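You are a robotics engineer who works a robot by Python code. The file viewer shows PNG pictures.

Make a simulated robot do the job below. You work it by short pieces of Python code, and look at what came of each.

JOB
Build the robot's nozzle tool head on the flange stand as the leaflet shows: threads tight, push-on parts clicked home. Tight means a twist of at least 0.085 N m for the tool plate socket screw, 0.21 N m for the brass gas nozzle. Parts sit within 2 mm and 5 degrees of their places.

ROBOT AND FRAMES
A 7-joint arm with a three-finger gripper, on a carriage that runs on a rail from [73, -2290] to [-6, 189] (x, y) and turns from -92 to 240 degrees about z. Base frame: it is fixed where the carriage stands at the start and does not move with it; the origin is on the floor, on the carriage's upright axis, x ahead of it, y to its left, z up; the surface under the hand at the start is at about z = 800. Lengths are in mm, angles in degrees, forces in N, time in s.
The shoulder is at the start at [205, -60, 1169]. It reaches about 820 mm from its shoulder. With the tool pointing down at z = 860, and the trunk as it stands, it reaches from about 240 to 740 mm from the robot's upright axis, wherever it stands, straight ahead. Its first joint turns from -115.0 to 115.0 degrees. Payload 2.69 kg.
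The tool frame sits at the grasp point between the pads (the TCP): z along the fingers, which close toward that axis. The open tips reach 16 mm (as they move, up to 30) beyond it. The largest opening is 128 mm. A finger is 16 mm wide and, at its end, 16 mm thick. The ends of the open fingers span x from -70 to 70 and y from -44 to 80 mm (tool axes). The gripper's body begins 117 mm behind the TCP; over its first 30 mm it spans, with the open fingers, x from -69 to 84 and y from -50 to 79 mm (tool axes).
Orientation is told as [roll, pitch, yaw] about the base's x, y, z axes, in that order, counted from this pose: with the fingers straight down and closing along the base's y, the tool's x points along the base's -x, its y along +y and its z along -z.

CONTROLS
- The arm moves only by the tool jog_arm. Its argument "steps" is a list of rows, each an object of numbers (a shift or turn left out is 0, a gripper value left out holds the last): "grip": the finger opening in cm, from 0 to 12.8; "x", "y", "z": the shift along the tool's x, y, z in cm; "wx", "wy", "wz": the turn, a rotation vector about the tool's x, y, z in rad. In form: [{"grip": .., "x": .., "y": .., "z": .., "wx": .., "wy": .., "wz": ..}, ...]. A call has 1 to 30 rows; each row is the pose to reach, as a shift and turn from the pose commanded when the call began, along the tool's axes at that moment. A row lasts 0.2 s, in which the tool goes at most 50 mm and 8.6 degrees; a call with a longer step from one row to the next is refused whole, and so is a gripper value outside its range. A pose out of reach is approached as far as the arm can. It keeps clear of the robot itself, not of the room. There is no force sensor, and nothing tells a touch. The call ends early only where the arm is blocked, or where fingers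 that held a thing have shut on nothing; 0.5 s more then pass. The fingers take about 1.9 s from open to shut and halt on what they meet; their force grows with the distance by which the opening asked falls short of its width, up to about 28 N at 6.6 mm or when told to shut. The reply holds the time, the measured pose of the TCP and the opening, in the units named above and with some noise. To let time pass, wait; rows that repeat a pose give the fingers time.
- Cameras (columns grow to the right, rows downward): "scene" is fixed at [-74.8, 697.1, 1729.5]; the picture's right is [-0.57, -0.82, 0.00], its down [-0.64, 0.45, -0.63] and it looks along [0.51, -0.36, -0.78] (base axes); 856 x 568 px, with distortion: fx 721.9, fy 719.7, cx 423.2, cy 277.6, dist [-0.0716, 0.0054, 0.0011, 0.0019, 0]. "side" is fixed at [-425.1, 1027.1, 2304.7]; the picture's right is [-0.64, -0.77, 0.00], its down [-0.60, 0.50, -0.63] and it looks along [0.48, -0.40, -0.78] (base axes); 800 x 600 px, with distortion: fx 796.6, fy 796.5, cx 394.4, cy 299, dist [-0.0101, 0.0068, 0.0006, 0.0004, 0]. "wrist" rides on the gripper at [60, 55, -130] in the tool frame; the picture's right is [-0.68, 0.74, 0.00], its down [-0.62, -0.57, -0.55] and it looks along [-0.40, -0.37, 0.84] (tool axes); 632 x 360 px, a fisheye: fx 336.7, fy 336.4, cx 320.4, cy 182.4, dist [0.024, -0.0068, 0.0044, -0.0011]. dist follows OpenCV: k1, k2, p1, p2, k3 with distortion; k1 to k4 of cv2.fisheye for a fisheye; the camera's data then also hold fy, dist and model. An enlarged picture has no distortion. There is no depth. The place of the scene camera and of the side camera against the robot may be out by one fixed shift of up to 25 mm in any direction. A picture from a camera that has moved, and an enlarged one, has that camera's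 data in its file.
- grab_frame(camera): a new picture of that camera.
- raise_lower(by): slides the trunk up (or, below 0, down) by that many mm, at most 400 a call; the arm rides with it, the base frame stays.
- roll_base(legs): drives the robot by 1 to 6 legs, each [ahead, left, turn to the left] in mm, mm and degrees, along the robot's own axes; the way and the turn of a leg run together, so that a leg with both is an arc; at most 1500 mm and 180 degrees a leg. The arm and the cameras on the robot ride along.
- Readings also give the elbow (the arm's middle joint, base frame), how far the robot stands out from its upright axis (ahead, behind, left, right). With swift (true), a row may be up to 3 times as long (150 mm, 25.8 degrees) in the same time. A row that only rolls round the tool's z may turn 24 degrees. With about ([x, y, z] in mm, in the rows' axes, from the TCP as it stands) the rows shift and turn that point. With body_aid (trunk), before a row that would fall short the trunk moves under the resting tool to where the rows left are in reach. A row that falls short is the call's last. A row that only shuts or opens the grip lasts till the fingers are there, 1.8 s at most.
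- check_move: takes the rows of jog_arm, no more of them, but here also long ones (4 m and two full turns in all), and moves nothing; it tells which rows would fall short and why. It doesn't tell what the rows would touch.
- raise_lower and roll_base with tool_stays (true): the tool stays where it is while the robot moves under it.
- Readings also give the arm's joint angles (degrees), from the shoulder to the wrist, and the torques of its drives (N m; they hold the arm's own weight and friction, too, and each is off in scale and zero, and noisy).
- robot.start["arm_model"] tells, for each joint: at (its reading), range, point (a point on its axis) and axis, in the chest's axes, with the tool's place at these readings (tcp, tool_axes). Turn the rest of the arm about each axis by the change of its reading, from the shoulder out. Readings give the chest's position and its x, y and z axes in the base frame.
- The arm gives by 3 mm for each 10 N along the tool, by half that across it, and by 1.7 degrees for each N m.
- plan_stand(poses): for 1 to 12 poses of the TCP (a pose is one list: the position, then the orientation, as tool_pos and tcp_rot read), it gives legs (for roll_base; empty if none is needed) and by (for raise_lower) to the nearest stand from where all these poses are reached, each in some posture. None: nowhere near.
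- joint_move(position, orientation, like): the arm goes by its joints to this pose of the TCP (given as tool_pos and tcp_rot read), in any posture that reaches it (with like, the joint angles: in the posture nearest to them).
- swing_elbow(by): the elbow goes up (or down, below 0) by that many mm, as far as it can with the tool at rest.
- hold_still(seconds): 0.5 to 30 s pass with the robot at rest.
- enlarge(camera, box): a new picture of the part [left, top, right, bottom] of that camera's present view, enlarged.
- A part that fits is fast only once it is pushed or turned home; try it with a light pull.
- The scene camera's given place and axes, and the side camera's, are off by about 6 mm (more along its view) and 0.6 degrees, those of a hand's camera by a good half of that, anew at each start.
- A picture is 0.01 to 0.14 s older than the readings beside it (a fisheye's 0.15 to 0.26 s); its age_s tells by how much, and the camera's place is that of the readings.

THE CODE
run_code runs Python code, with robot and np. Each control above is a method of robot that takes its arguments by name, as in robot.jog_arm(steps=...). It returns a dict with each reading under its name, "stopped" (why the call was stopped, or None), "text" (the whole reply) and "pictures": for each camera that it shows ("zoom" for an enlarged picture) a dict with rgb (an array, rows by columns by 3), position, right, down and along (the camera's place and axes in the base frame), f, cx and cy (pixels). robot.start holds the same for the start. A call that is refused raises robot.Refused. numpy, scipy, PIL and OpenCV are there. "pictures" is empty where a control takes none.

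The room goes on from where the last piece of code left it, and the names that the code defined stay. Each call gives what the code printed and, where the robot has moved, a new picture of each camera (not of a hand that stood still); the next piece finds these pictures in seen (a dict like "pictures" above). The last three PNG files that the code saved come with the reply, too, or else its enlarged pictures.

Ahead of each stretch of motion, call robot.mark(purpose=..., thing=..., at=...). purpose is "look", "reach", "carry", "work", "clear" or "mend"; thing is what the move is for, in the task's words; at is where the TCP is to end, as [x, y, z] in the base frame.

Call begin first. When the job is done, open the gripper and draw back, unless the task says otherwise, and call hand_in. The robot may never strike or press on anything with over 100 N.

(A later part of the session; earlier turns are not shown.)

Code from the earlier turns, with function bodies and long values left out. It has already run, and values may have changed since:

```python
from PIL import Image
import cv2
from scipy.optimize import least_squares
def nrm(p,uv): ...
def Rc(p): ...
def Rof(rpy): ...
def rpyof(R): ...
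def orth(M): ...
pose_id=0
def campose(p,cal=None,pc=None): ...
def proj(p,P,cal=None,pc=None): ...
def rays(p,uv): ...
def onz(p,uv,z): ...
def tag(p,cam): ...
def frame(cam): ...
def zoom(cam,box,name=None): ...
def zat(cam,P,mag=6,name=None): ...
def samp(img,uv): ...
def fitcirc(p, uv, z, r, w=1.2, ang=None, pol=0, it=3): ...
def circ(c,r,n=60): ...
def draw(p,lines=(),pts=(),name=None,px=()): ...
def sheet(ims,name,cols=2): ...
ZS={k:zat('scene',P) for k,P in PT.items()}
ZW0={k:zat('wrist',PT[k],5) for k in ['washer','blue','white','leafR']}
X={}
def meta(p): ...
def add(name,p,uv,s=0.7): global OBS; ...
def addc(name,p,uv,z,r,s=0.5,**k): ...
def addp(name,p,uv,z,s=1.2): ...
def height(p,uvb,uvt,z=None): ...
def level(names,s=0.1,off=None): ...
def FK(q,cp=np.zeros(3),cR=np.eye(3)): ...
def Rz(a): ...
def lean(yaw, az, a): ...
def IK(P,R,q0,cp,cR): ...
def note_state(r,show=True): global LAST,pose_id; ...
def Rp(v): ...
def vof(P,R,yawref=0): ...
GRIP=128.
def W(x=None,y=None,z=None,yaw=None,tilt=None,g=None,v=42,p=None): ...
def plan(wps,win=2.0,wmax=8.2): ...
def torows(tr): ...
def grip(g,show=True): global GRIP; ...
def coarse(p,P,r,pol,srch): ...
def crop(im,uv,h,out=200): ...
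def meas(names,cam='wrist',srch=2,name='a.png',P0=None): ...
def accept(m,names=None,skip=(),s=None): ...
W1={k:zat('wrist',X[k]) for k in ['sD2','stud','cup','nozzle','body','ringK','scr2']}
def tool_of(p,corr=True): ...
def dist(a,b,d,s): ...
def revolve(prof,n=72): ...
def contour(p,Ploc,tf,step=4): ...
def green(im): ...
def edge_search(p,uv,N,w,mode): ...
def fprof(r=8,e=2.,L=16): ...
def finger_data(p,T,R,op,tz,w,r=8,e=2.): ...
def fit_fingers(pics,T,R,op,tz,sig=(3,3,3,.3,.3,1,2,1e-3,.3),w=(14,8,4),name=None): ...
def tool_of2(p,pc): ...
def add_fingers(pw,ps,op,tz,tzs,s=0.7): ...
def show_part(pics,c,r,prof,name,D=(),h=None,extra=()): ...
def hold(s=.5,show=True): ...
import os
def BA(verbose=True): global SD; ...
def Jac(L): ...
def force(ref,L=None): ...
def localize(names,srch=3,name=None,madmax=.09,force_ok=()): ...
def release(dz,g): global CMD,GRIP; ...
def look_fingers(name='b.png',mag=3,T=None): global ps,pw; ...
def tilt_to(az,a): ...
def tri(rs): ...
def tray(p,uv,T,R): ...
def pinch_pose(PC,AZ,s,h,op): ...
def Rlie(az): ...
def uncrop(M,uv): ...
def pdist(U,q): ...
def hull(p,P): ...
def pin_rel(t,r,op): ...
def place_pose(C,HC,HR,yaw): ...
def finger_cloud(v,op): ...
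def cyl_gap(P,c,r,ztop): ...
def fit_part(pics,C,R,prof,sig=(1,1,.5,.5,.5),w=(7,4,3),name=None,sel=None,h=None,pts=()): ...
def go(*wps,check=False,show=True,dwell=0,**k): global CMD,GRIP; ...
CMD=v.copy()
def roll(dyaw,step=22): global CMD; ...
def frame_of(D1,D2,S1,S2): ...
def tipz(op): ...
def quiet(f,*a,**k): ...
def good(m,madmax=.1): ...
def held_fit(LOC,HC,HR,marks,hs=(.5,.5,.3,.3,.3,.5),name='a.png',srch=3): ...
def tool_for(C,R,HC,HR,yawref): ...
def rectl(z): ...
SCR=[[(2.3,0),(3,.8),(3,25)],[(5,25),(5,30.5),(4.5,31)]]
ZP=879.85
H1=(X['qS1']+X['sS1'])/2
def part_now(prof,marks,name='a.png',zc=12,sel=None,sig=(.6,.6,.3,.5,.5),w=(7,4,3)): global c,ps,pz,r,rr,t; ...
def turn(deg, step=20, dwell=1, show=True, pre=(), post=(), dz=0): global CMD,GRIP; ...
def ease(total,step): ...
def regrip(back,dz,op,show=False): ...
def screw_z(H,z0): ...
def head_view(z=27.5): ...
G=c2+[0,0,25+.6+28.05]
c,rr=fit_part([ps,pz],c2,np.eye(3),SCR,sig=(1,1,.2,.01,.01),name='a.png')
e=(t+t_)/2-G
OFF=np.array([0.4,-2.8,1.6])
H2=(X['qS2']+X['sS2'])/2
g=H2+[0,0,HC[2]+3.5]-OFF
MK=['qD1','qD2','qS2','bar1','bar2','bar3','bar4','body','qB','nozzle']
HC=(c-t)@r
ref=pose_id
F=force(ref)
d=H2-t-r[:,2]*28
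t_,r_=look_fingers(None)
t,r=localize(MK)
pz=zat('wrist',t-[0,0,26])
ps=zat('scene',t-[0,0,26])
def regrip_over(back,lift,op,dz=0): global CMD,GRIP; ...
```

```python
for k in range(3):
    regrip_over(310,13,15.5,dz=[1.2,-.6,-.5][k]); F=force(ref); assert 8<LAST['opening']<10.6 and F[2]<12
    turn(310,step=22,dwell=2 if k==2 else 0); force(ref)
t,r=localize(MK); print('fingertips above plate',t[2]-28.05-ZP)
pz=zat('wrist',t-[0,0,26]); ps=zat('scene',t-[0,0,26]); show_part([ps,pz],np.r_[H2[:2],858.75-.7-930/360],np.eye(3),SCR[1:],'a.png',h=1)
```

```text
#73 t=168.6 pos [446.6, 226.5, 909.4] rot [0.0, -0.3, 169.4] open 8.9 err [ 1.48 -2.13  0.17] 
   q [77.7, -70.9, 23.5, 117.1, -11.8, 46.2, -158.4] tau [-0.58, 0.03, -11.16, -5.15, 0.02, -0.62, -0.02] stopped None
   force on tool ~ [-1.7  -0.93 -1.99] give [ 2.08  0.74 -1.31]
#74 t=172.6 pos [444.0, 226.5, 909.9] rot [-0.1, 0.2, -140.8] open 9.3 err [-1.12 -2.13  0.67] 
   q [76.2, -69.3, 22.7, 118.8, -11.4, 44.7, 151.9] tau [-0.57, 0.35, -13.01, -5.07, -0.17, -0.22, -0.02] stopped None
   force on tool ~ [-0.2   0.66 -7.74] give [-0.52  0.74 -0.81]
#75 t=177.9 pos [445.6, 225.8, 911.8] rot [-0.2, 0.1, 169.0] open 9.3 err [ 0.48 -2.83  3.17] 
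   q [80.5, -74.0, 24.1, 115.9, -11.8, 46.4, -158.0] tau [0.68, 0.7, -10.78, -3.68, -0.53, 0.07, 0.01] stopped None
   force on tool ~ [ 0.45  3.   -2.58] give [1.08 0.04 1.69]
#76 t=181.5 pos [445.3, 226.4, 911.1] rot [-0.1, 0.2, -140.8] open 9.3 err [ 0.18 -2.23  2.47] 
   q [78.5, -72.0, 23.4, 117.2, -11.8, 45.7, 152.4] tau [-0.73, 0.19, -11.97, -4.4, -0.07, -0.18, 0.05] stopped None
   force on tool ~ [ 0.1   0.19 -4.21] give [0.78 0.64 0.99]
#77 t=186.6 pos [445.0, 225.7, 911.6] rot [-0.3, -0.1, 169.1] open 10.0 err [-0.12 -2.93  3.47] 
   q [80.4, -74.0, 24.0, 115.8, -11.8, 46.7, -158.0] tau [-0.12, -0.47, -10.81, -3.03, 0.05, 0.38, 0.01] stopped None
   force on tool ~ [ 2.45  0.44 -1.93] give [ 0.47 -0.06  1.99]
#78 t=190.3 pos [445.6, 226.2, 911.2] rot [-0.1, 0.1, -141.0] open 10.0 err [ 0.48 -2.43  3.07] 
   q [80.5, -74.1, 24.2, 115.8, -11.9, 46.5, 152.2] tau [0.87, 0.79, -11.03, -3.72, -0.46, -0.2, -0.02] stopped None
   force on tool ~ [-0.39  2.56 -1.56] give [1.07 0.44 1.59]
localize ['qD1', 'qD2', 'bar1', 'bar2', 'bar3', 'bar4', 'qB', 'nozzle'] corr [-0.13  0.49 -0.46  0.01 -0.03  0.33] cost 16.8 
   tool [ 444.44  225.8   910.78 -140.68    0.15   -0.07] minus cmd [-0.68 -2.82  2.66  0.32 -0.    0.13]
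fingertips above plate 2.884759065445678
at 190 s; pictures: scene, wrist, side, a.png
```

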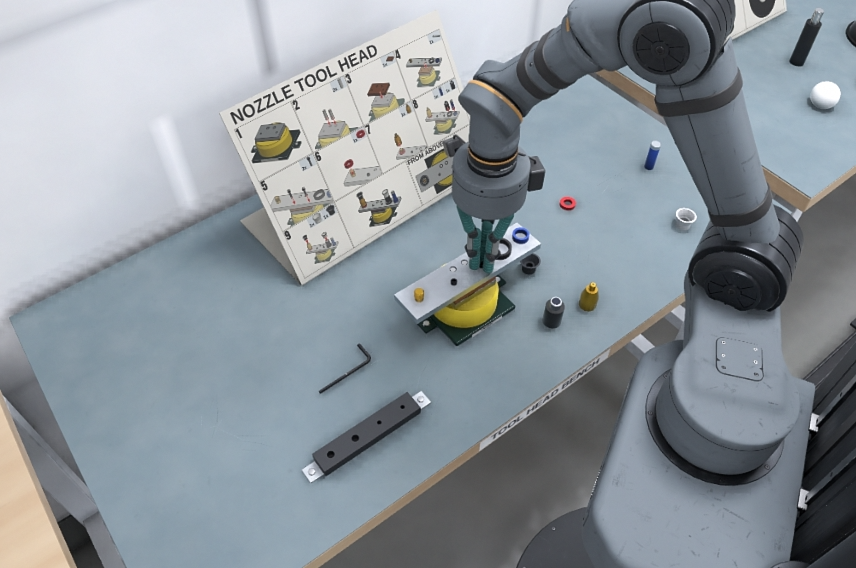

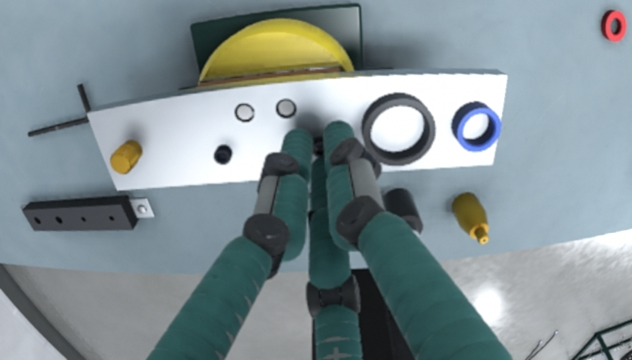

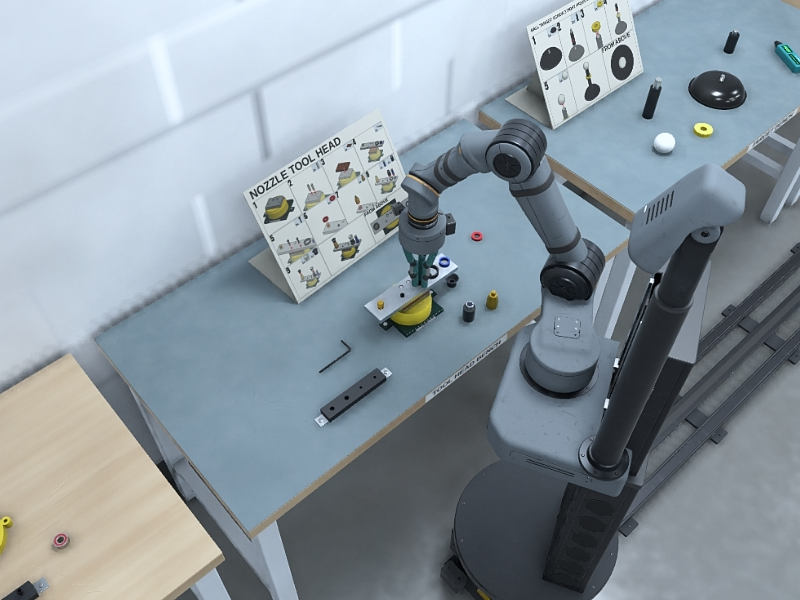

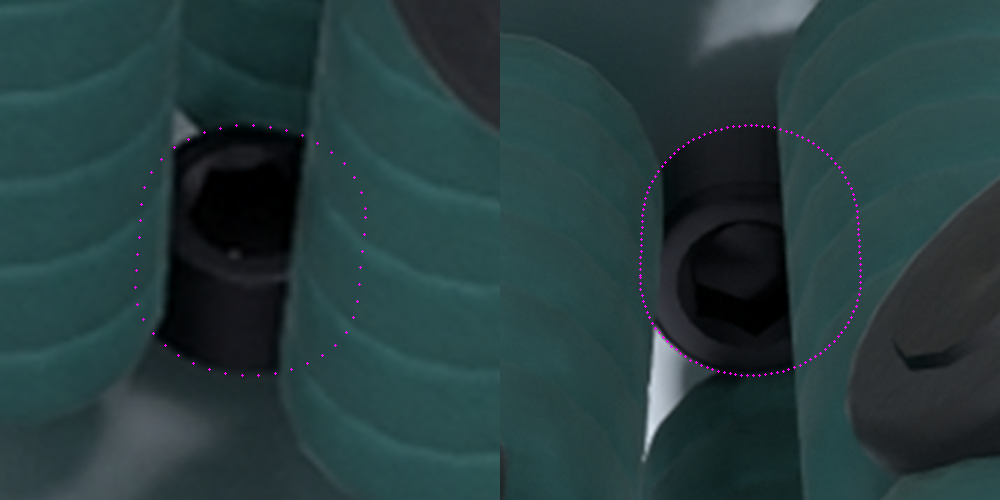

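```python
regrip_over(310,14,15.5,dz=-1.4); force(ref)
turn(230,step=22,dwell=0); ims=[head_view(24)]
for a in (40,25,15):
    turn(a,step=10,dwell=0); ims.append(head_view(24))
sheet(ims,'a.png',4)
```

```text
#79 t=195.3 pos [444.5, 225.3, 910.8] rot [-0.2, 0.0, 169.0] open 9.4 err [-0.63 -3.33  4.07] 
   q [80.6, -74.4, 24.3, 115.7, -11.9, 46.3, -157.6] tau [-0.99, -0.97, -10.76, -3.47, 0.39, 0.24, 0.11] stopped None
   force on tool ~ [ 2.24 -1.67 -1.56] give [-0.03 -0.47  2.59]
#80 t=198.6 pos [445.0, 225.7, 909.7] rot [-0.1, -0.1, -60.8] open 9.4 err [-0.13 -2.93  2.97] 
   q [80.9, -74.9, 24.6, 115.1, -12.4, 47.1, 72.5] tau [-0.8, 0.62, -9.61, -3.37, -0.01, 0.02, -0.03] stopped None
#81 t=200.1 pos [445.1, 225.5, 909.7] rot [-0.1, 0.2, -100.9] open 9.5 err [-0.03 -3.13  2.97] 
   q [79.7, -73.2, 24.0, 116.1, -11.7, 46.3, 112.1] tau [-0.21, 0.05, -9.93, -3.44, 0.1, -0.09, 0.15] stopped None
#82 t=201.1 pos [445.0, 225.5, 909.5] rot [-0.1, 0.1, -125.8] open 9.0 err [-0.13 -3.13  2.77] 
   q [82.2, -76.1, 25.0, 114.5, -12.1, 47.0, 137.2] tau [-0.58, 0.65, -10.69, -3.82, -0.04, 0.19, 0.1] stopped None
#83 t=202.0 pos [444.8, 225.6, 909.4] rot [0.1, 0.3, -140.8] open 9.9 err [-0.33 -3.03  2.67] 
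   q [81.8, -75.9, 24.7, 115.2, -12.1, 46.3, 152.6] tau [-0.59, -0.86, -9.97, -3.07, 0.39, 0.25, 0.1] stopped None
at 202 s; pictures: scene, wrist, side, a.png
```

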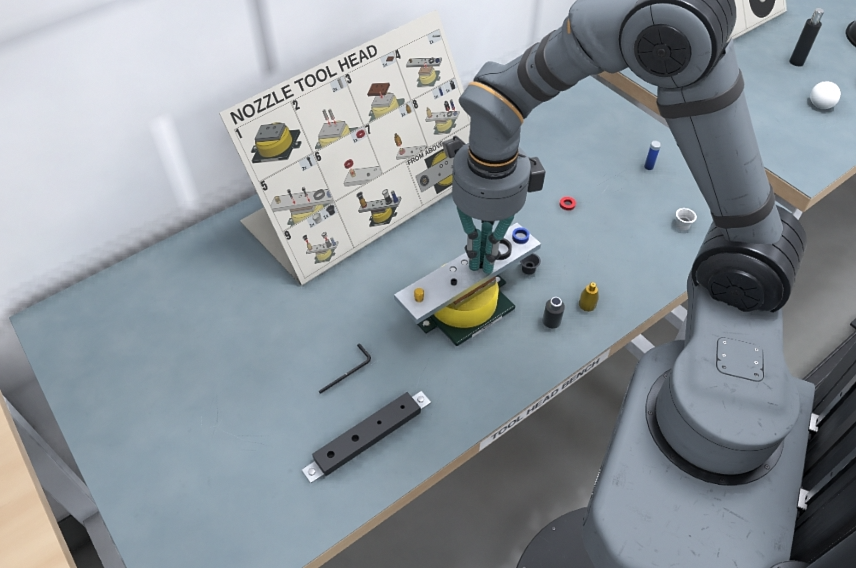

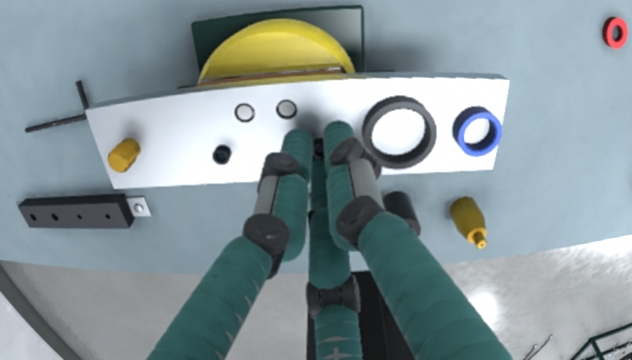

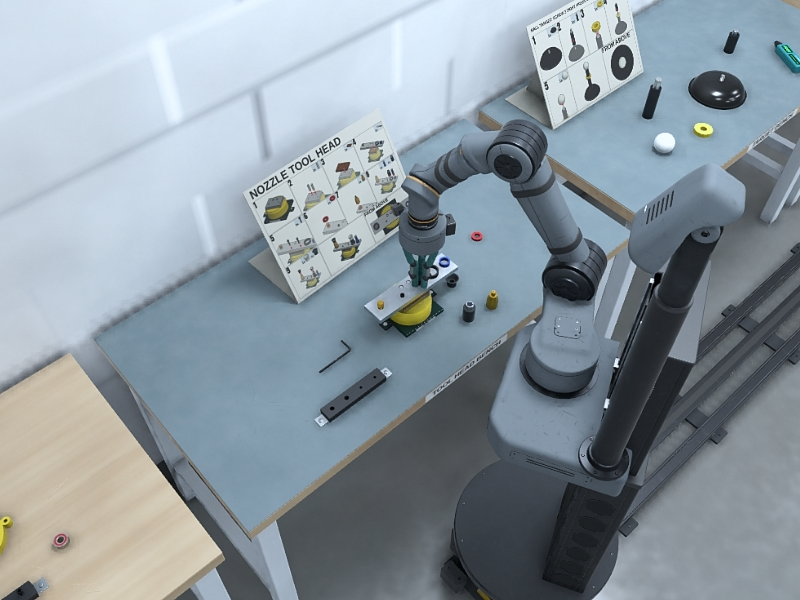

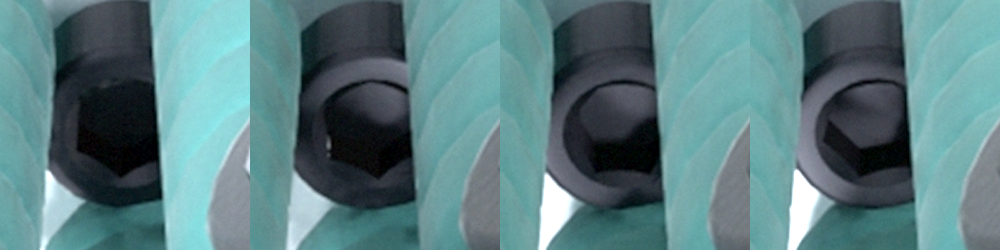

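```python
robot.mark(purpose='clear',thing='second socket screw',at=[444.6,225.8,950])
grip(15.5)
OFF=np.array([-.4,-2.9,2.0]); G=X['washer'].copy(); G[2]=799.3+1.0+29.85; g=G-OFF
robot.mark(purpose='reach',thing='red washer',at=G.tolist())
go(W(z=935,v=12),W(x=455,y=195,z=958,v=22),W(p=g+[-3,25,0],z=925,yaw=-120,g=42,tilt=[.1,-.05],v=30),W(p=g,z=g[2]+45,v=22),W(z=g[2]+12,v=12),dwell=2)
t,r=localize(['washer','white','blue','body','nozzle','cup'],force_ok=['washer']); t_,r_=look_fingers(); print('error',(t+t_)/2-G)
pz=zat('wrist',X['washer'])
WSH=[[(14,0),(14,6.5)]]
c,rr=fit_part([ZS['washer'],pz],X['washer']-[0,0,6.5],np.eye(3),WSH,sig=(1,1,1,.01,.01),name='a.png')
p=zat('scene',(H1+H2)/2)
for H in (H1,H2): fit_part([p],np.r_[H[:2],ZP-25],np.eye(3),SCR[1:],sig=(.01,.01,1,.01,.01))
print('seated would be',ZP-25)
```

```text
#84 t=202.5 pos [443.9, 226.3, 910.3] rot [0.2, 0.3, -140.8] open 15.5 err [-1.23 -2.33  3.57] 
   q [81.8, -76.0, 24.6, 115.3, -12.1, 46.2, 153.0] tau [-0.96, -0.24, -9.58, -3.26, 0.17, 0.17, 0.01] stopped None
#85 t=206.8 pos [517.6, -32.2, 841.7] rot [-0.3, 0.0, -120.0] open 41.9 err [-0.77 -2.75  1.55] 
   q [92.1, -47.0, 46.5, 91.2, -13.0, 49.6, 91.6] tau [0.05, -0.32, -14.83, -3.85, -0.04, -0.13, 0.04] stopped None
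localize ['washer', 'white', 'blue', 'body'] corr [-0.4   0.5  -0.05  0.15 -0.04  0.04] cost 6.3 
   tool [ 517.57  -32.73  841.6  -119.9     0.2     0.24] minus cmd [-0.8  -3.28  1.45  0.1   0.1   0.29]
fingers dx [ 0.31 -0.01  0.32 -0.    0.03  0.11  0.59 -0.    0.33] mad px 0.38 74
scene says tool [ 517.88  -32.74  841.92 -119.78    0.19    0.27] op 42.5  wrist says [517.57 -32.73 841.6 ]
error [-0.24 -0.39 11.61]
part at [518.44 -32.16 799.74] tilt [-0.  0.] mad 0.48 n 614
part at [442.93 279.74 854.89] tilt [-0.  0.] mad 0.25 n 76
part at [444.6  225.77 854.87] tilt [-0.  0.] mad 0.47 n 75
seated would be 854.85
at 207 s; pictures: scene, wrist, side, b.png, a.png
```

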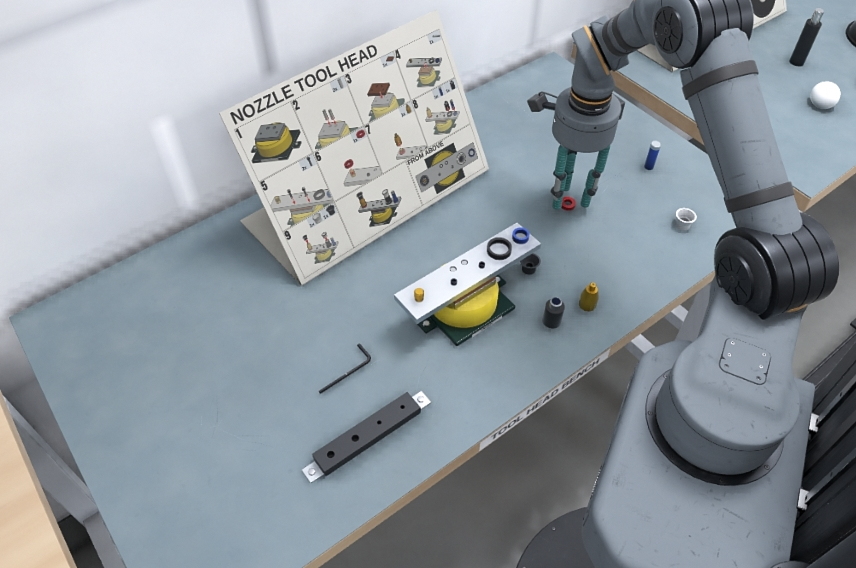

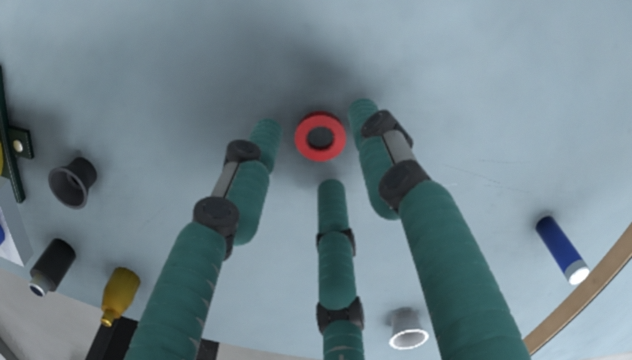

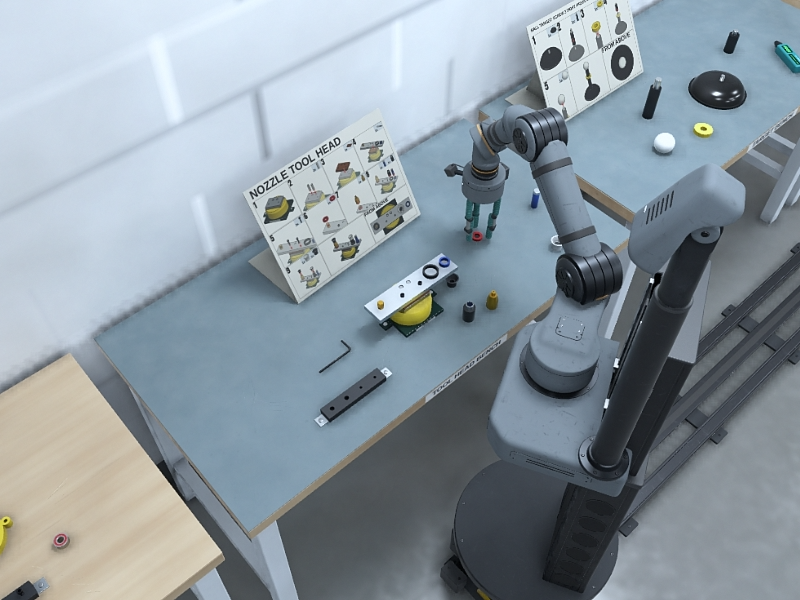

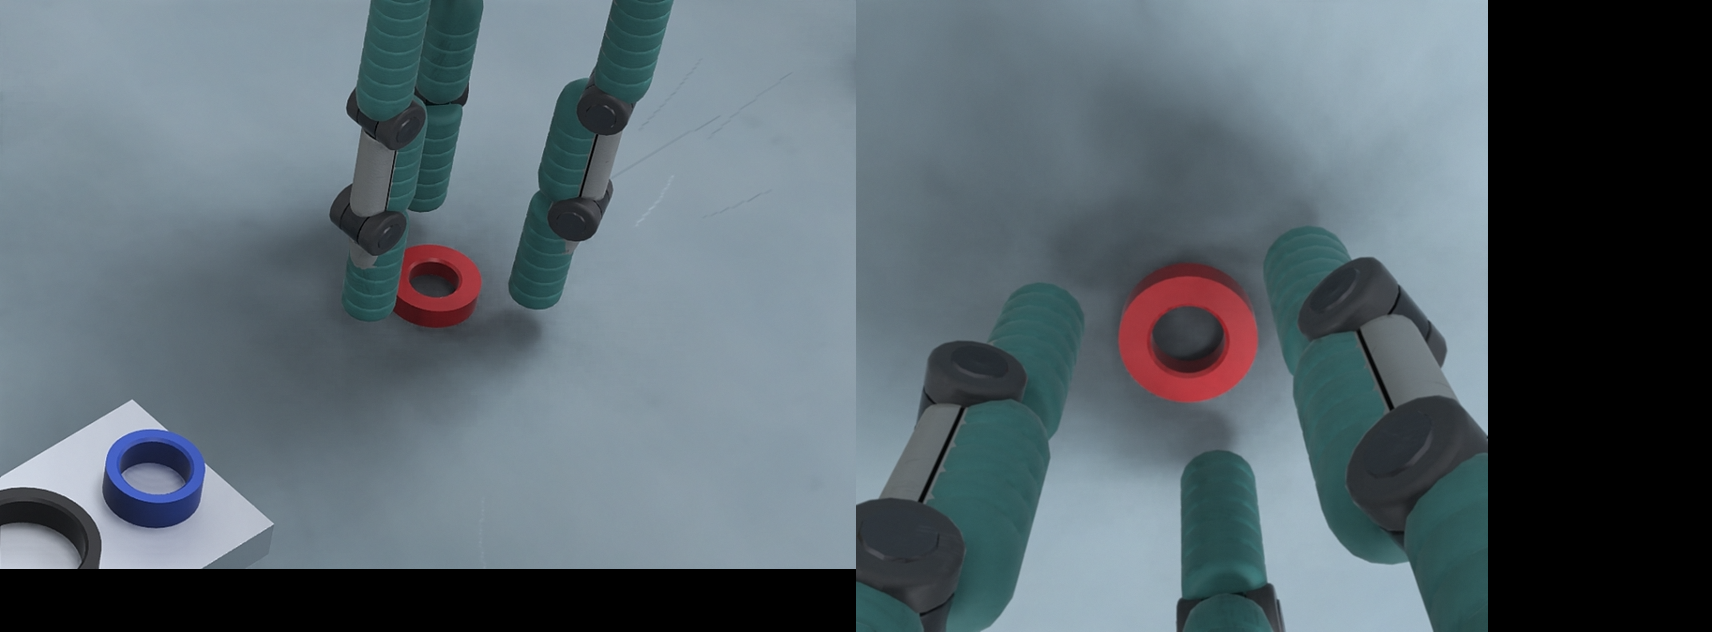

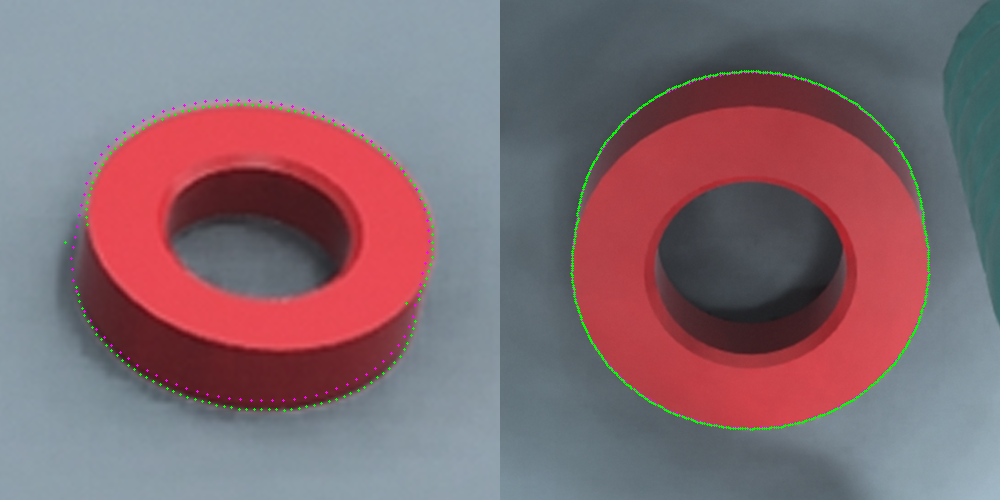

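```python
W85={n:zat('wrist',X[n]-[0,0,h],5) for n,h in [('nozzle',26),('body',26),('cup',11),('white',11),('blue',28)]}
sheet([crop(W85[n]['rgb'],proj(W85[n],X[n]-[0,0,h]),230,400)[0] for n,h in [('nozzle',26),('body',26),('cup',11),('white',11),('blue',28)]],'c.png',3)
ref=pose_id
go(W(x=CMD[0]+.3,y=CMD[1]+.4,z=CMD[2]-11.8,v=4),dwell=2); force(ref)
t,r=localize(['washer','white','blue','body'],force_ok=['washer']); t_,r_=look_fingers(None); e=(t+t_)/2-G; print('error',e)
assert np.linalg.norm(e[:2])<2 and e[2]<1.3
grip(0); assert 25<LAST['opening']<30
HC=np.array([0,0,G[2]+e[2]-799.3]); HR=r.T.copy(); OFF=np.array([-.4,-3,1.6])
ST=X['qT'].copy(); g=ST+[0,0,HC[2]+4]-OFF
robot.mark(purpose='carry',thing='red washer',at=[ST[0],ST[1],ZP+HC[2]])
go(W(z=CMD[2]+25,v=14),W(x=505,y=30,z=965,v=32),W(p=g,z=g[2]+30,yaw=-112,v=32),W(z=g[2],v=10),dwell=2)
MK=['qD1','qD2','bar1','bar2','bar3','bar4','body','qB','nozzle']
part_now(WSH,MK,zc=0,sig=(1,1,.4,1,1)); print(ST-c)
```

```text
#86 t=208.3 pos [516.9, -31.2, 830.2] rot [-0.3, 0.0, -120.0] open 41.9 err [-1.77 -2.15  1.85] 
   q [92.1, -47.1, 47.9, 91.5, -12.4, 47.6, 92.3] tau [-0.15, 0.16, -15.08, -4.19, -0.07, -0.08, 0.03] stopped None
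   force on tool ~ [ 0.15  0.2  -1.3 ] give [-1.   0.6  0.3]
localize ['washer', 'white', 'blue', 'body'] corr [ 0.1   0.84 -0.47  0.06  0.03  0.  ] cost 6.0 
   tool [ 517.82  -31.27  830.51 -119.91    0.18    0.2 ] minus cmd [-0.85 -2.22  2.16  0.09  0.08  0.25]
fingers dx [ 0.04  0.5  -0.29  0.01  0.    0.12  0.27  0.    0.42] mad px 0.38 42
scene says tool [ 517.86  -30.76  830.22 -119.78    0.19    0.21] op 42.2  wrist says [517.82 -31.27 830.51]
error [-0.13  1.33  0.22]
#87 t=209.3 pos [516.9, -31.2, 830.3] rot [-0.3, 0.0, -120.0] open 26.5 err [-1.77 -2.15  1.95] 
   q [92.1, -47.1, 47.9, 91.5, -12.4, 47.6, 92.3] tau [-0.38, -0.12, -14.83, -3.67, -0.04, -0.05, -0.03] stopped None
#88 t=214.0 pos [448.8, 338.4, 933.8] rot [-0.1, 0.2, -111.9] open 26.5 err [-0.58 -2.6   2.93] 
   q [68.2, -76.2, 26.1, 105.6, -14.8, 56.2, 134.6] tau [-0.53, 0.08, -11.85, -4.61, -0.08, 0.02, 0.02] stopped None
localize ['qD1', 'qD2', 'bar1', 'bar2', 'bar3', 'bar4', 'qB'] corr [ 0.59 -0.06 -0.99 -0.04 -0.13  0.11] cost 11.7 
   tool [ 448.7   337.76  932.48 -111.74    0.16   -0.22] minus cmd [-0.68 -3.24  1.61  0.26  0.06 -0.17]
part at [448.74 337.75 901.51] tilt [-1.86  1.04] mad 0.26 n 374
   in hand [-0.11 -0.04 30.97]
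[ 0.24  0.25 -4.11]
at 214 s; pictures: scene, wrist, side, c.png, a.png
```

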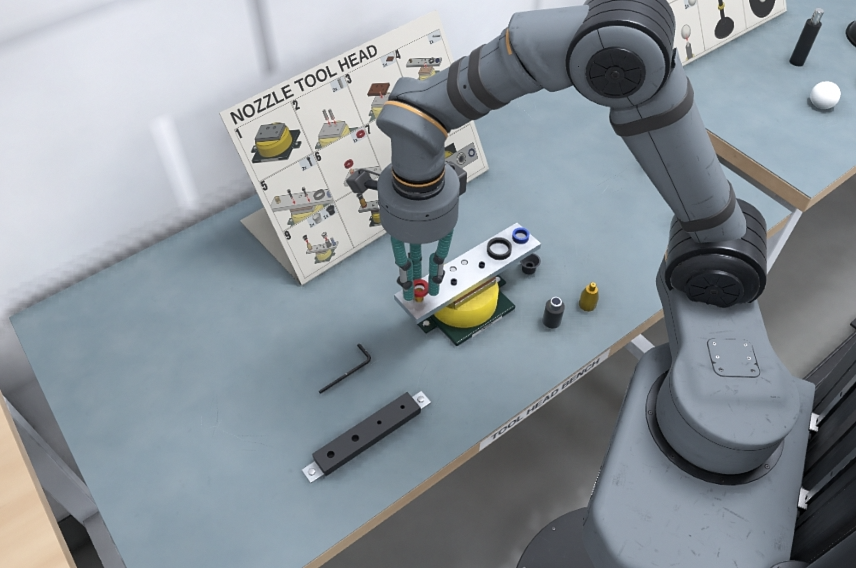

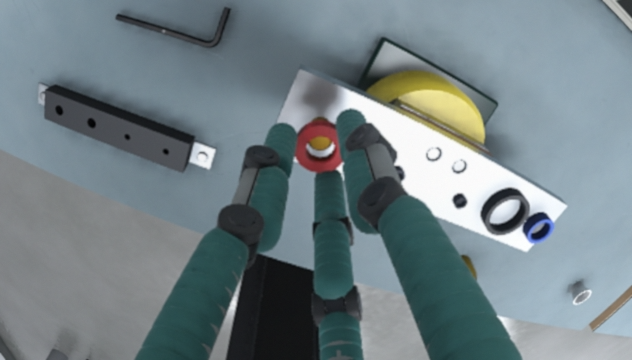

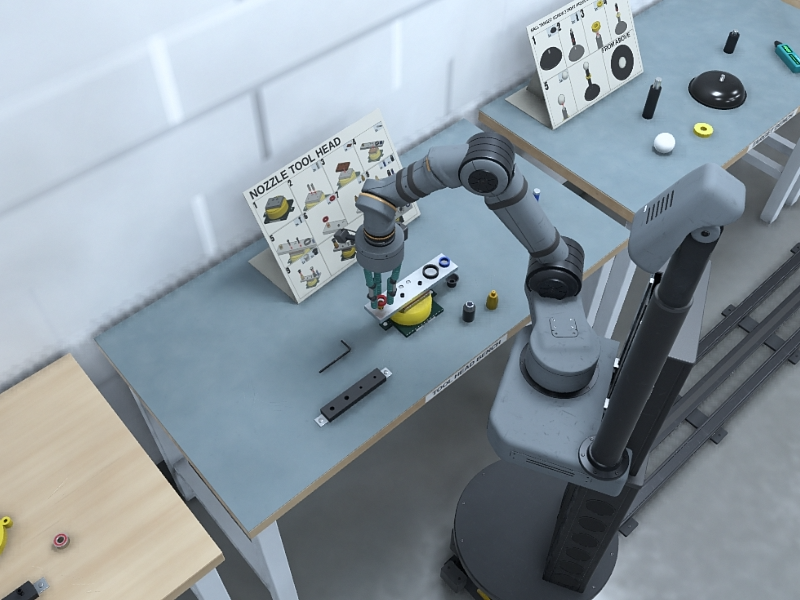

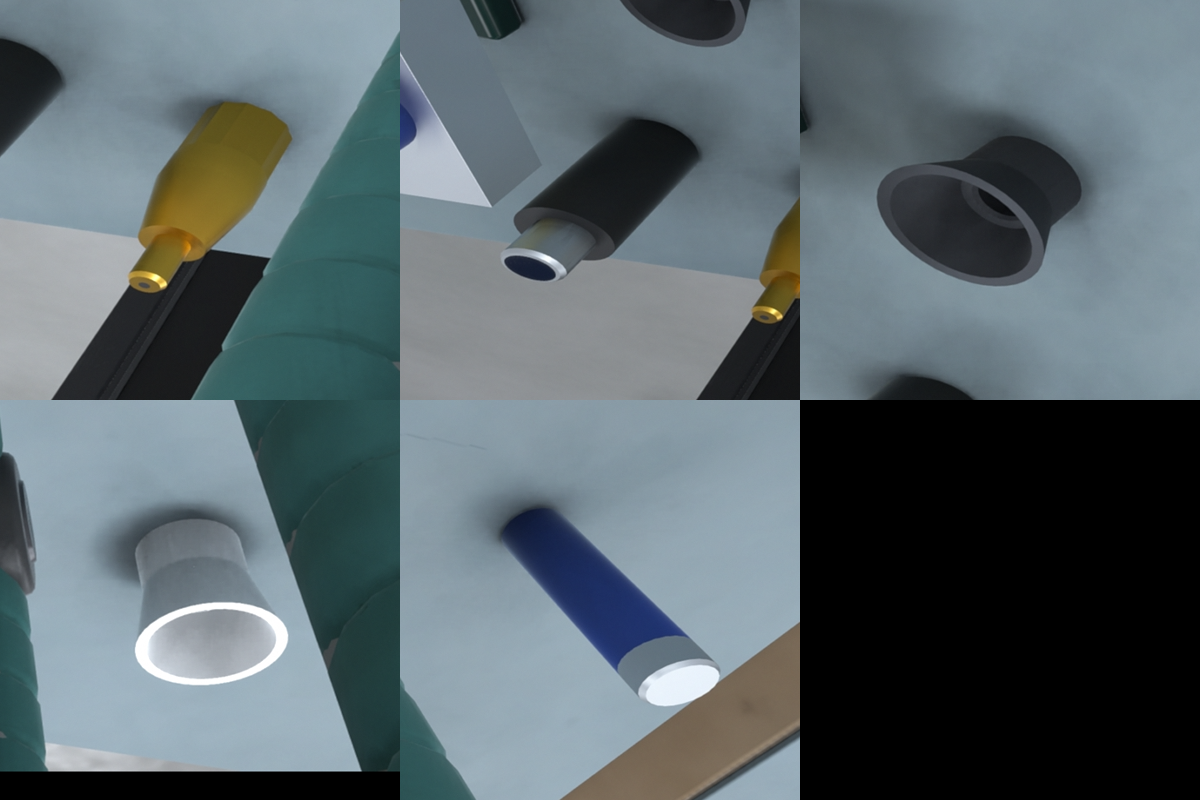

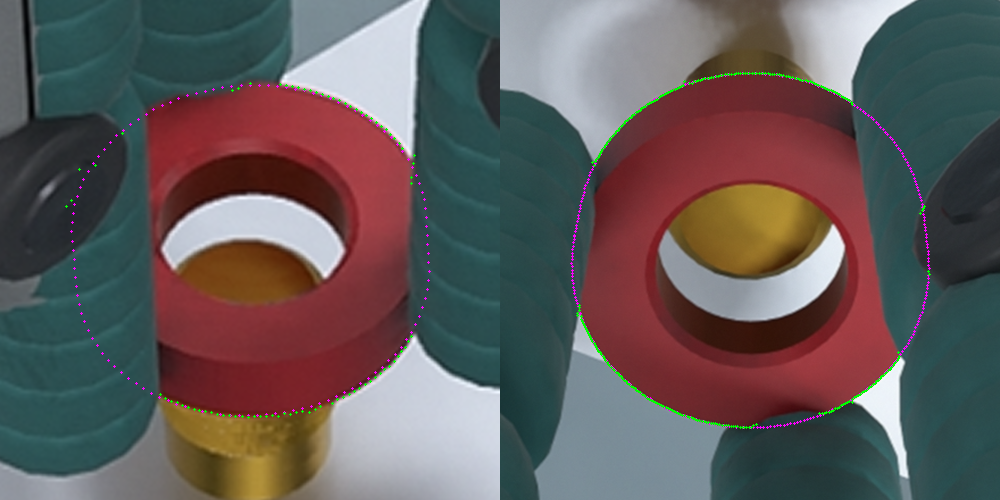

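```python
ref=pose_id; HC=(c-t)@r; z0=CMD[2]
go(W(x=CMD[0]+.25,y=CMD[1]+.1,z=z0-9,v=3.5),win=1.5); F=force(ref); assert F[2]<7
go(W(z=z0-(c[2]-ZP)-2.2,v=4),win=1.5,dwell=2); force(ref)
part_now(WSH,MK,zc=0,sig=(1,1,.6,1,1)); print(ST-c,ZP)
```

```text
#89 t=215.2 pos [449.2, 338.0, 923.6] rot [-0.1, 0.2, -111.9] open 26.5 err [-0.43 -3.1   1.73] 
   q [68.4, -76.6, 27.4, 106.3, -14.1, 53.9, 135.5] tau [0.11, -0.42, -11.94, -3.95, 0.0, -0.13, 0.02] stopped None
   force on tool ~ [-0.08 -0.34  2.1 ] give [ 0.15 -0.5  -1.2 ]
#90 t=216.9 pos [448.4, 339.3, 911.2] rot [-0.1, 0.1, -111.9] open 26.5 err [-1.23 -1.8   4.19] 
   q [70.6, -78.9, 29.7, 105.1, -13.6, 52.7, 135.9] tau [0.07, 0.31, -9.69, -2.85, -0.23, -0.32, 0.03] stopped None
   force on tool ~ [-1.2   0.26  8.76] give [-0.65  0.8   1.26]
localize ['qD1', 'qD2', 'bar1', 'bar2', 'bar3', 'bar4', 'qB'] corr [-0.93  0.77  0.02  0.04 -0.12  0.08] cost 12.9 
   tool [ 448.66  338.52  911.49 -111.81    0.19   -0.07] minus cmd [-0.97 -2.57  4.48  0.19  0.09 -0.02]
part at [448.62 338.57 880.45] tilt [-1.82  0.7 ] mad 0.25 n 312
   in hand [-0.08 -0.06 31.04]
[ 0.36 -0.57 16.95] 879.85
at 217 s; pictures: scene, wrist, side, a.png
```

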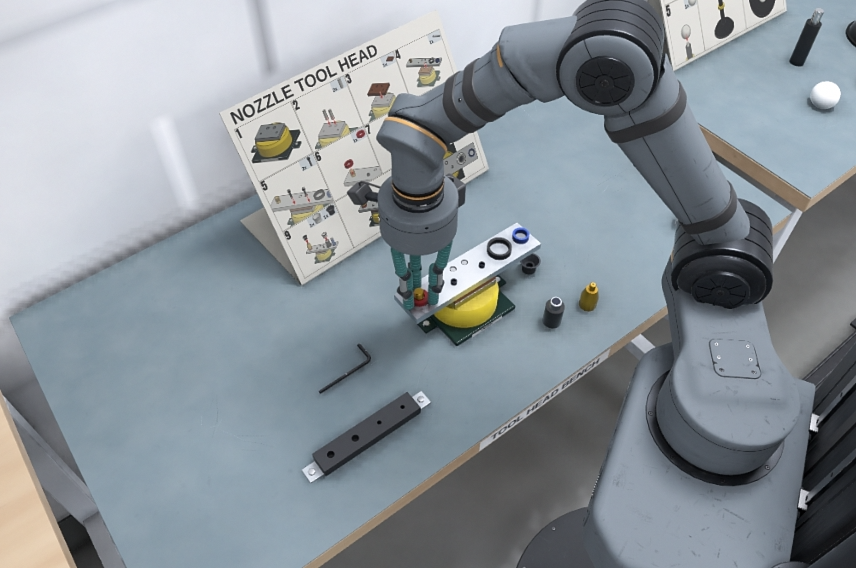

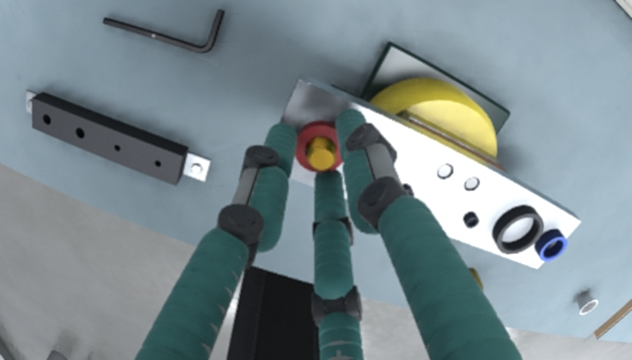

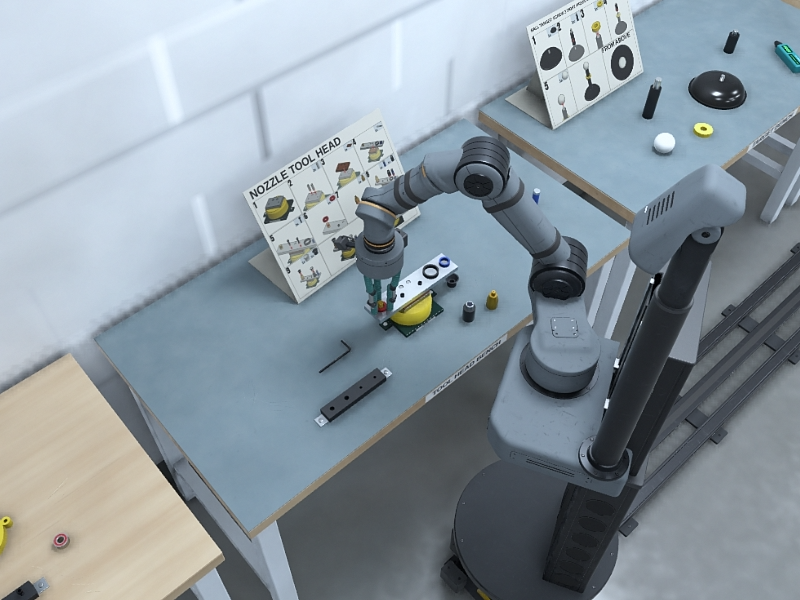

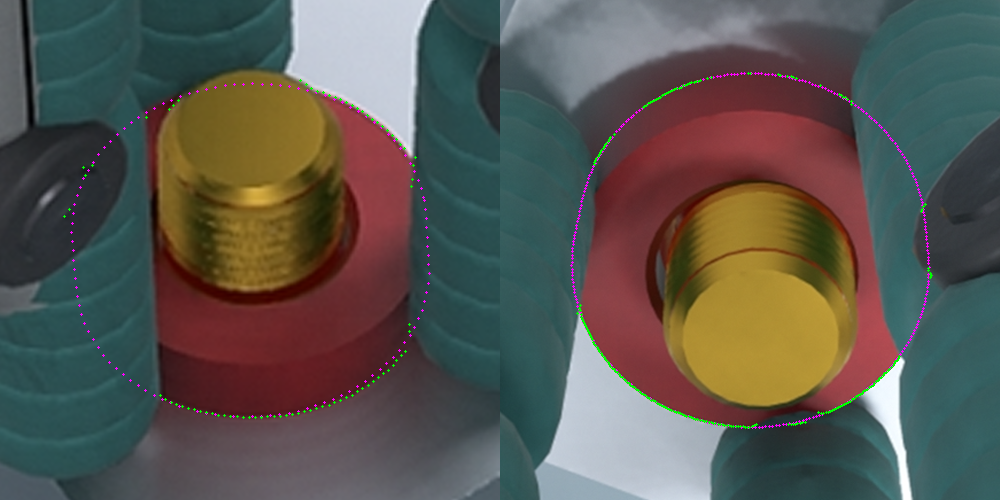

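```python
def mk(n,x):
    if n=='nozzle': return [[(x[0],0),(x[0],x[1]),(x[2],x[3])],[(x[4],x[3]),(x[4],x[5]-1),(x[4]-1,x[5])]]
    if n=='body': return [[(x[0]-.8,0),(x[0],.8),(x[0],x[1])],[(x[2],x[1]),(x[2],x[3]-1),(x[2]-1,x[3])]]
    if n in('cup','white'): return [[(x[0],0),(x[0],x[1])],[(x[0],x[1]),(x[2],x[3])]]
    if n=='blue': return [[(x[0]-.8,0),(x[0],.8),(x[0],x[1]-1),(x[0]-1,x[1])]]
G0={'nozzle':[13,20,8.5,41,4.8,51.7],'body':[14,40,8.7,51.8],'cup':[11.5,10,17.1,22.2],'white':[14.5,11,17.6,23],'blue':[9,57]}
PROF={}; BASE={}; ims=[]
for n,x0 in G0.items():
    pics=[ZS[n],W85[n]]+([W1[n]] if n in W1 else [ZW0[n]]); x=np.r_[X[n][:2],799.5,x0]; xi=x.copy()
    for ww in (6,4,3):
        pr=mk(n,x[3:]); D=[]
        for p in pics:
            tf=lambda L:L+x[:3]
            for k,q in enumerate(pr):
                L,N=contour(p,revolve(q),tf,6); uv=proj(p,tf(L)); E,g=edge_search(p,uv,N,ww,'any'); g&=green(samp(p['rgb'],(E+N*3)[None]))[0]<.2
                for o in pr:
                    if o is not q:
                        Hh=cv2.convexHull(proj(p,tf(revolve(o))).astype(np.float32)); g&=np.array([cv2.pointPolygonTest(Hh,(float(a),float(b)),True)<-1 for a,b in uv])
                D.append((p,k,E[g]))
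        def f(x):
            pr=mk(n,x[3:]); e=[]
            for p,k,E in D:
                U=hull(p,revolve(pr[k],48)+x[:3]); e+=[pdist(U,q) for q in E]
            e=np.array(e); return np.r_[np.sign(e)*np.sqrt(np.log1p(e*e)),(x-xi)/np.r_[1,1,.3,np.ones(len(x)-3)*2]]
        s=least_squares(f,x,max_nfev=12); x=s.x
    PROF[n]=mk(n,x[3:]); BASE[n]=x[:3]; print(n,x,'mad %.2f'%np.median(abs(s.fun)))
    show_part(pics[:2],x[:3],np.eye(3),PROF[n],'t.png',h=.6); ims.append(cv2.resize(np.array(Image.open('t.png')),(700,350),interpolation=cv2.INTER_AREA)); os.remove('t.png')
sheet(ims,'a.png',2)
```

```text
nozzle [334.71  92.77 799.19  13.88  23.39   8.91  39.88   4.88  51.83] mad 0.28
body [343.23 160.99 799.06  14.43  40.13   7.46  52.47] mad 0.25
Traceback (most recent call last):
  File "code82", line 10, in <module>
    pics=[ZS[n],W85[n]]+([W1[n]] if n in W1 else [ZW0[n]]); x=np.r_[X[n][:2],799.5,x0]; xi=x.copy()
          ~~^^^
KeyError: 'cup'
at 217 s; pictures: none, as the robot has not moved
```

```python
ZS['cup']=ZS['blackcup']; G0['body']=[14.45,40.1,9,52.1]; ims=ims[:1]
for n,x0 in list(G0.items())[1:]:
    pics=[ZS[n],W85[n]]+([W1[n]] if n in W1 else [ZW0[n]]); x=np.r_[X[n][:2],799.2,x0]; xi=x.copy()
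    for ww in ((3,3) if n=='body' else (6,4,3)):
        pr=mk(n,x[3:]); D=[]
        for p in pics:
            tf=lambda L:L+x[:3]
            for k,q in enumerate(pr):
                L,N=contour(p,revolve(q),tf,6); uv=proj(p,tf(L)); E,g=edge_search(p,uv,N,ww,'any')
                if n!='blue': g&=green(samp(p['rgb'],(E+N*3)[None]))[0]<.2
                for o in pr:
                    if o is not q:
                        Hh=cv2.convexHull(proj(p,tf(revolve(o))).astype(np.float32)); g&=np.array([cv2.pointPolygonTest(Hh,(float(a),float(b)),True)<-1 for a,b in uv])
                D.append((p,k,E[g]))
        def f(x):
            pr=mk(n,x[3:]); e=[]
            for p,k,E in D:
                U=hull(p,revolve(pr[k],48)+x[:3]); e+=[pdist(U,q) for q in E]
            e=np.array(e); return np.r_[np.sign(e)*np.sqrt(np.log1p(e*e)),(x-xi)/np.r_[1,1,.3,np.ones(len(x)-3)*2]]
        s=least_squares(f,x,max_nfev=12); x=s.x
    PROF[n]=mk(n,x[3:]); BASE[n]=x[:3]; print(n,x,'mad %.2f'%np.median(abs(s.fun)))
    show_part(pics[:2],x[:3],np.eye(3),PROF[n],'t.png',h=.6); ims.append(cv2.resize(np.array(Image.open('t.png')),(700,350),interpolation=cv2.INTER_AREA)); os.remove('t.png')
sheet(ims,'a.png',2)
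```

```text
body [343.2  161.03 799.04  14.43  40.14   8.67  51.86] mad 0.28
cup [444.31 121.58 799.06  11.49  10.95  17.03  23.05] mad 0.12
white [ 364.95 -164.78  798.53   13.05   11.12   17.59   24.04] mad 0.23
blue [ 503.2  -225.77  798.45    8.91   58.18] mad 0.24
at 217 s; pictures: a.png
```

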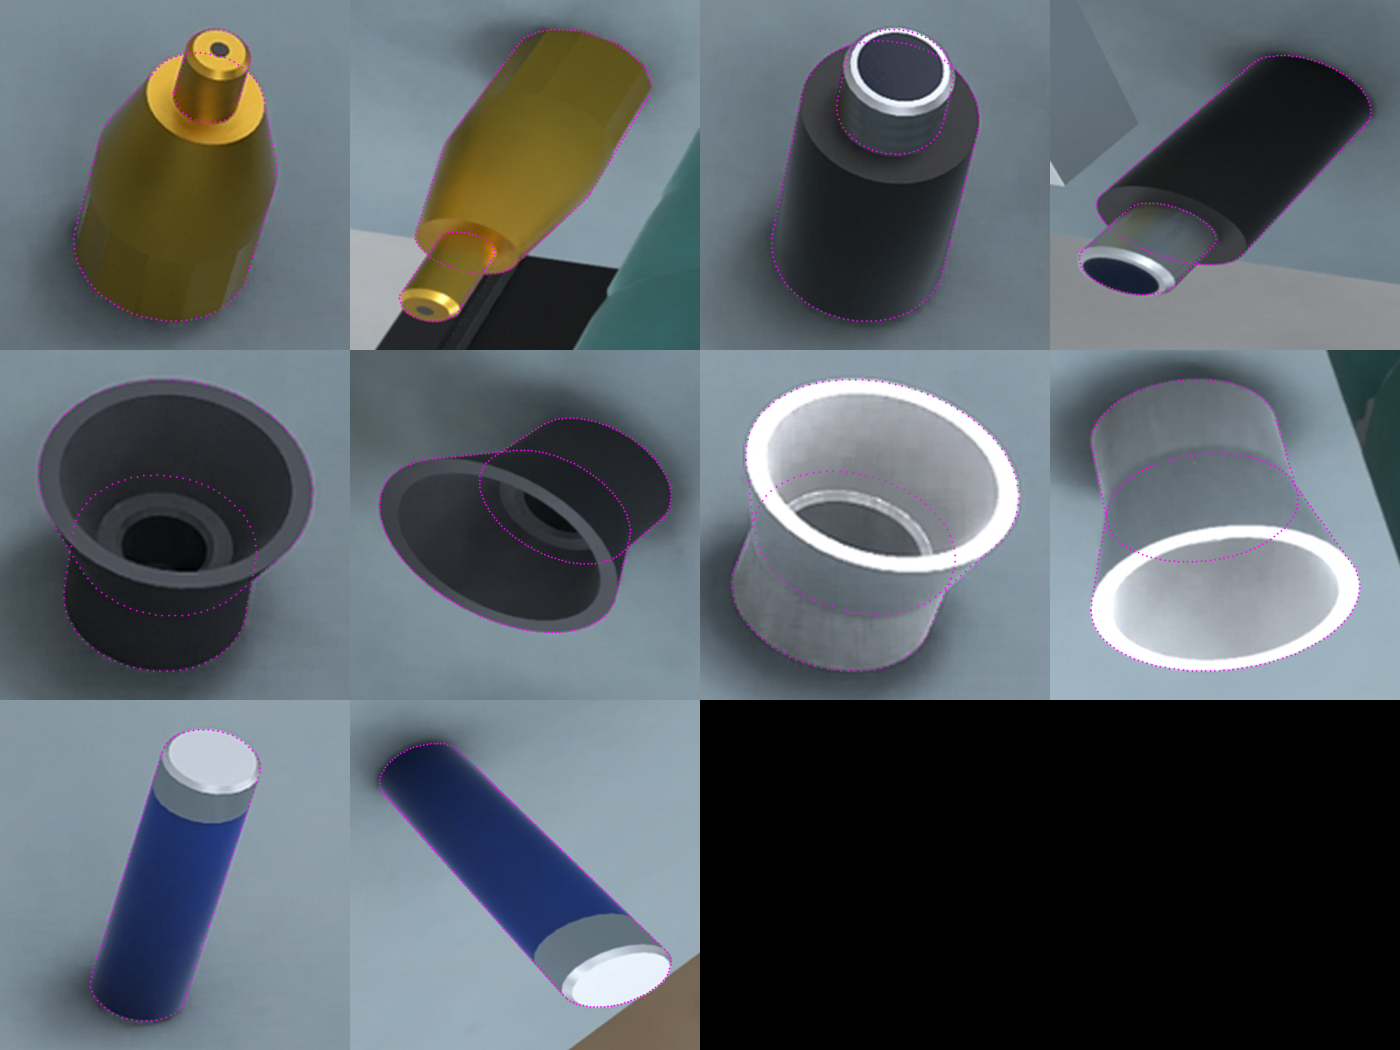

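```python
robot.mark(purpose='clear',thing='red washer',at=[448.7,338.5,960])
release(2.8,42)
OFF=np.array([-.7,-2.7,1.9]); G=BASE['nozzle']+[0,0,8+29.85]; g=G-OFF
robot.mark(purpose='reach',thing='brass gas nozzle',at=G.tolist())
go(W(z=962,v=16),W(x=352,y=130,z=955,yaw=-30,v=28),W(p=g,z=925,yaw=-20,v=22),W(z=g[2]+15,v=14),dwell=2)
t,r=localize(['nozzle','white','blue','body','cup','qB'],force_ok=['nozzle']); t_,r_=look_fingers(); e=(t+t_)/2-G; print('error',e)
p=zat('scene',ST); fit_part([p],np.r_[ST[:2],ZP],np.eye(3),WSH,sig=(.5,.5,.01,.01,.01),name='a.png',sel=lambda L,p:L[:,2]<6.4); print(ST)
```

```text
#91 t=217.8 pos [448.4, 339.2, 911.1] rot [-0.1, 0.1, -111.9] open 41.9 err [-1.23 -1.9   1.29] 
   q [70.5, -78.9, 29.5, 105.3, -13.6, 52.6, 136.0] tau [-0.07, -0.13, -12.57, -4.32, -0.05, -0.1, 0.03] stopped None
#92 t=223.1 pos [334.9, 91.7, 853.3] rot [-0.2, 0.3, -20.2] open 41.9 err [-0.51 -3.77  3.16] 
   q [100.9, -77.0, 23.2, 141.2, -4.8, 18.4, 21.6] tau [0.17, -0.17, -8.86, -1.58, 0.01, -0.08, -0.01] stopped None
localize ['nozzle', 'body', 'cup', 'qB'] corr [ 0.15 -0.09  0.56  0.    0.01 -0.2 ] cost 7.9 
   tool [334.5   92.29 853.34 -20.3   -0.15   0.49] minus cmd [-0.91 -3.18  3.2  -0.3  -0.25  0.54]
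fingers dx [ 0.23  0.27 -0.1   0.01 -0.01  0.05  0.05  0.   -0.3 ] mad px 0.19 67
scene says tool [334.73  92.56 853.24 -20.25  -0.14   0.49] op 42.0  wrist says [334.5   92.29 853.34]
error [-0.1  -0.35 16.25]
part at [448.77 338.19 879.85] tilt [-0. -0.] mad 0.00 n 102
[448.98 338.   897.4 ]
at 223 s; pictures: scene, wrist, side, b.png, a.png
```

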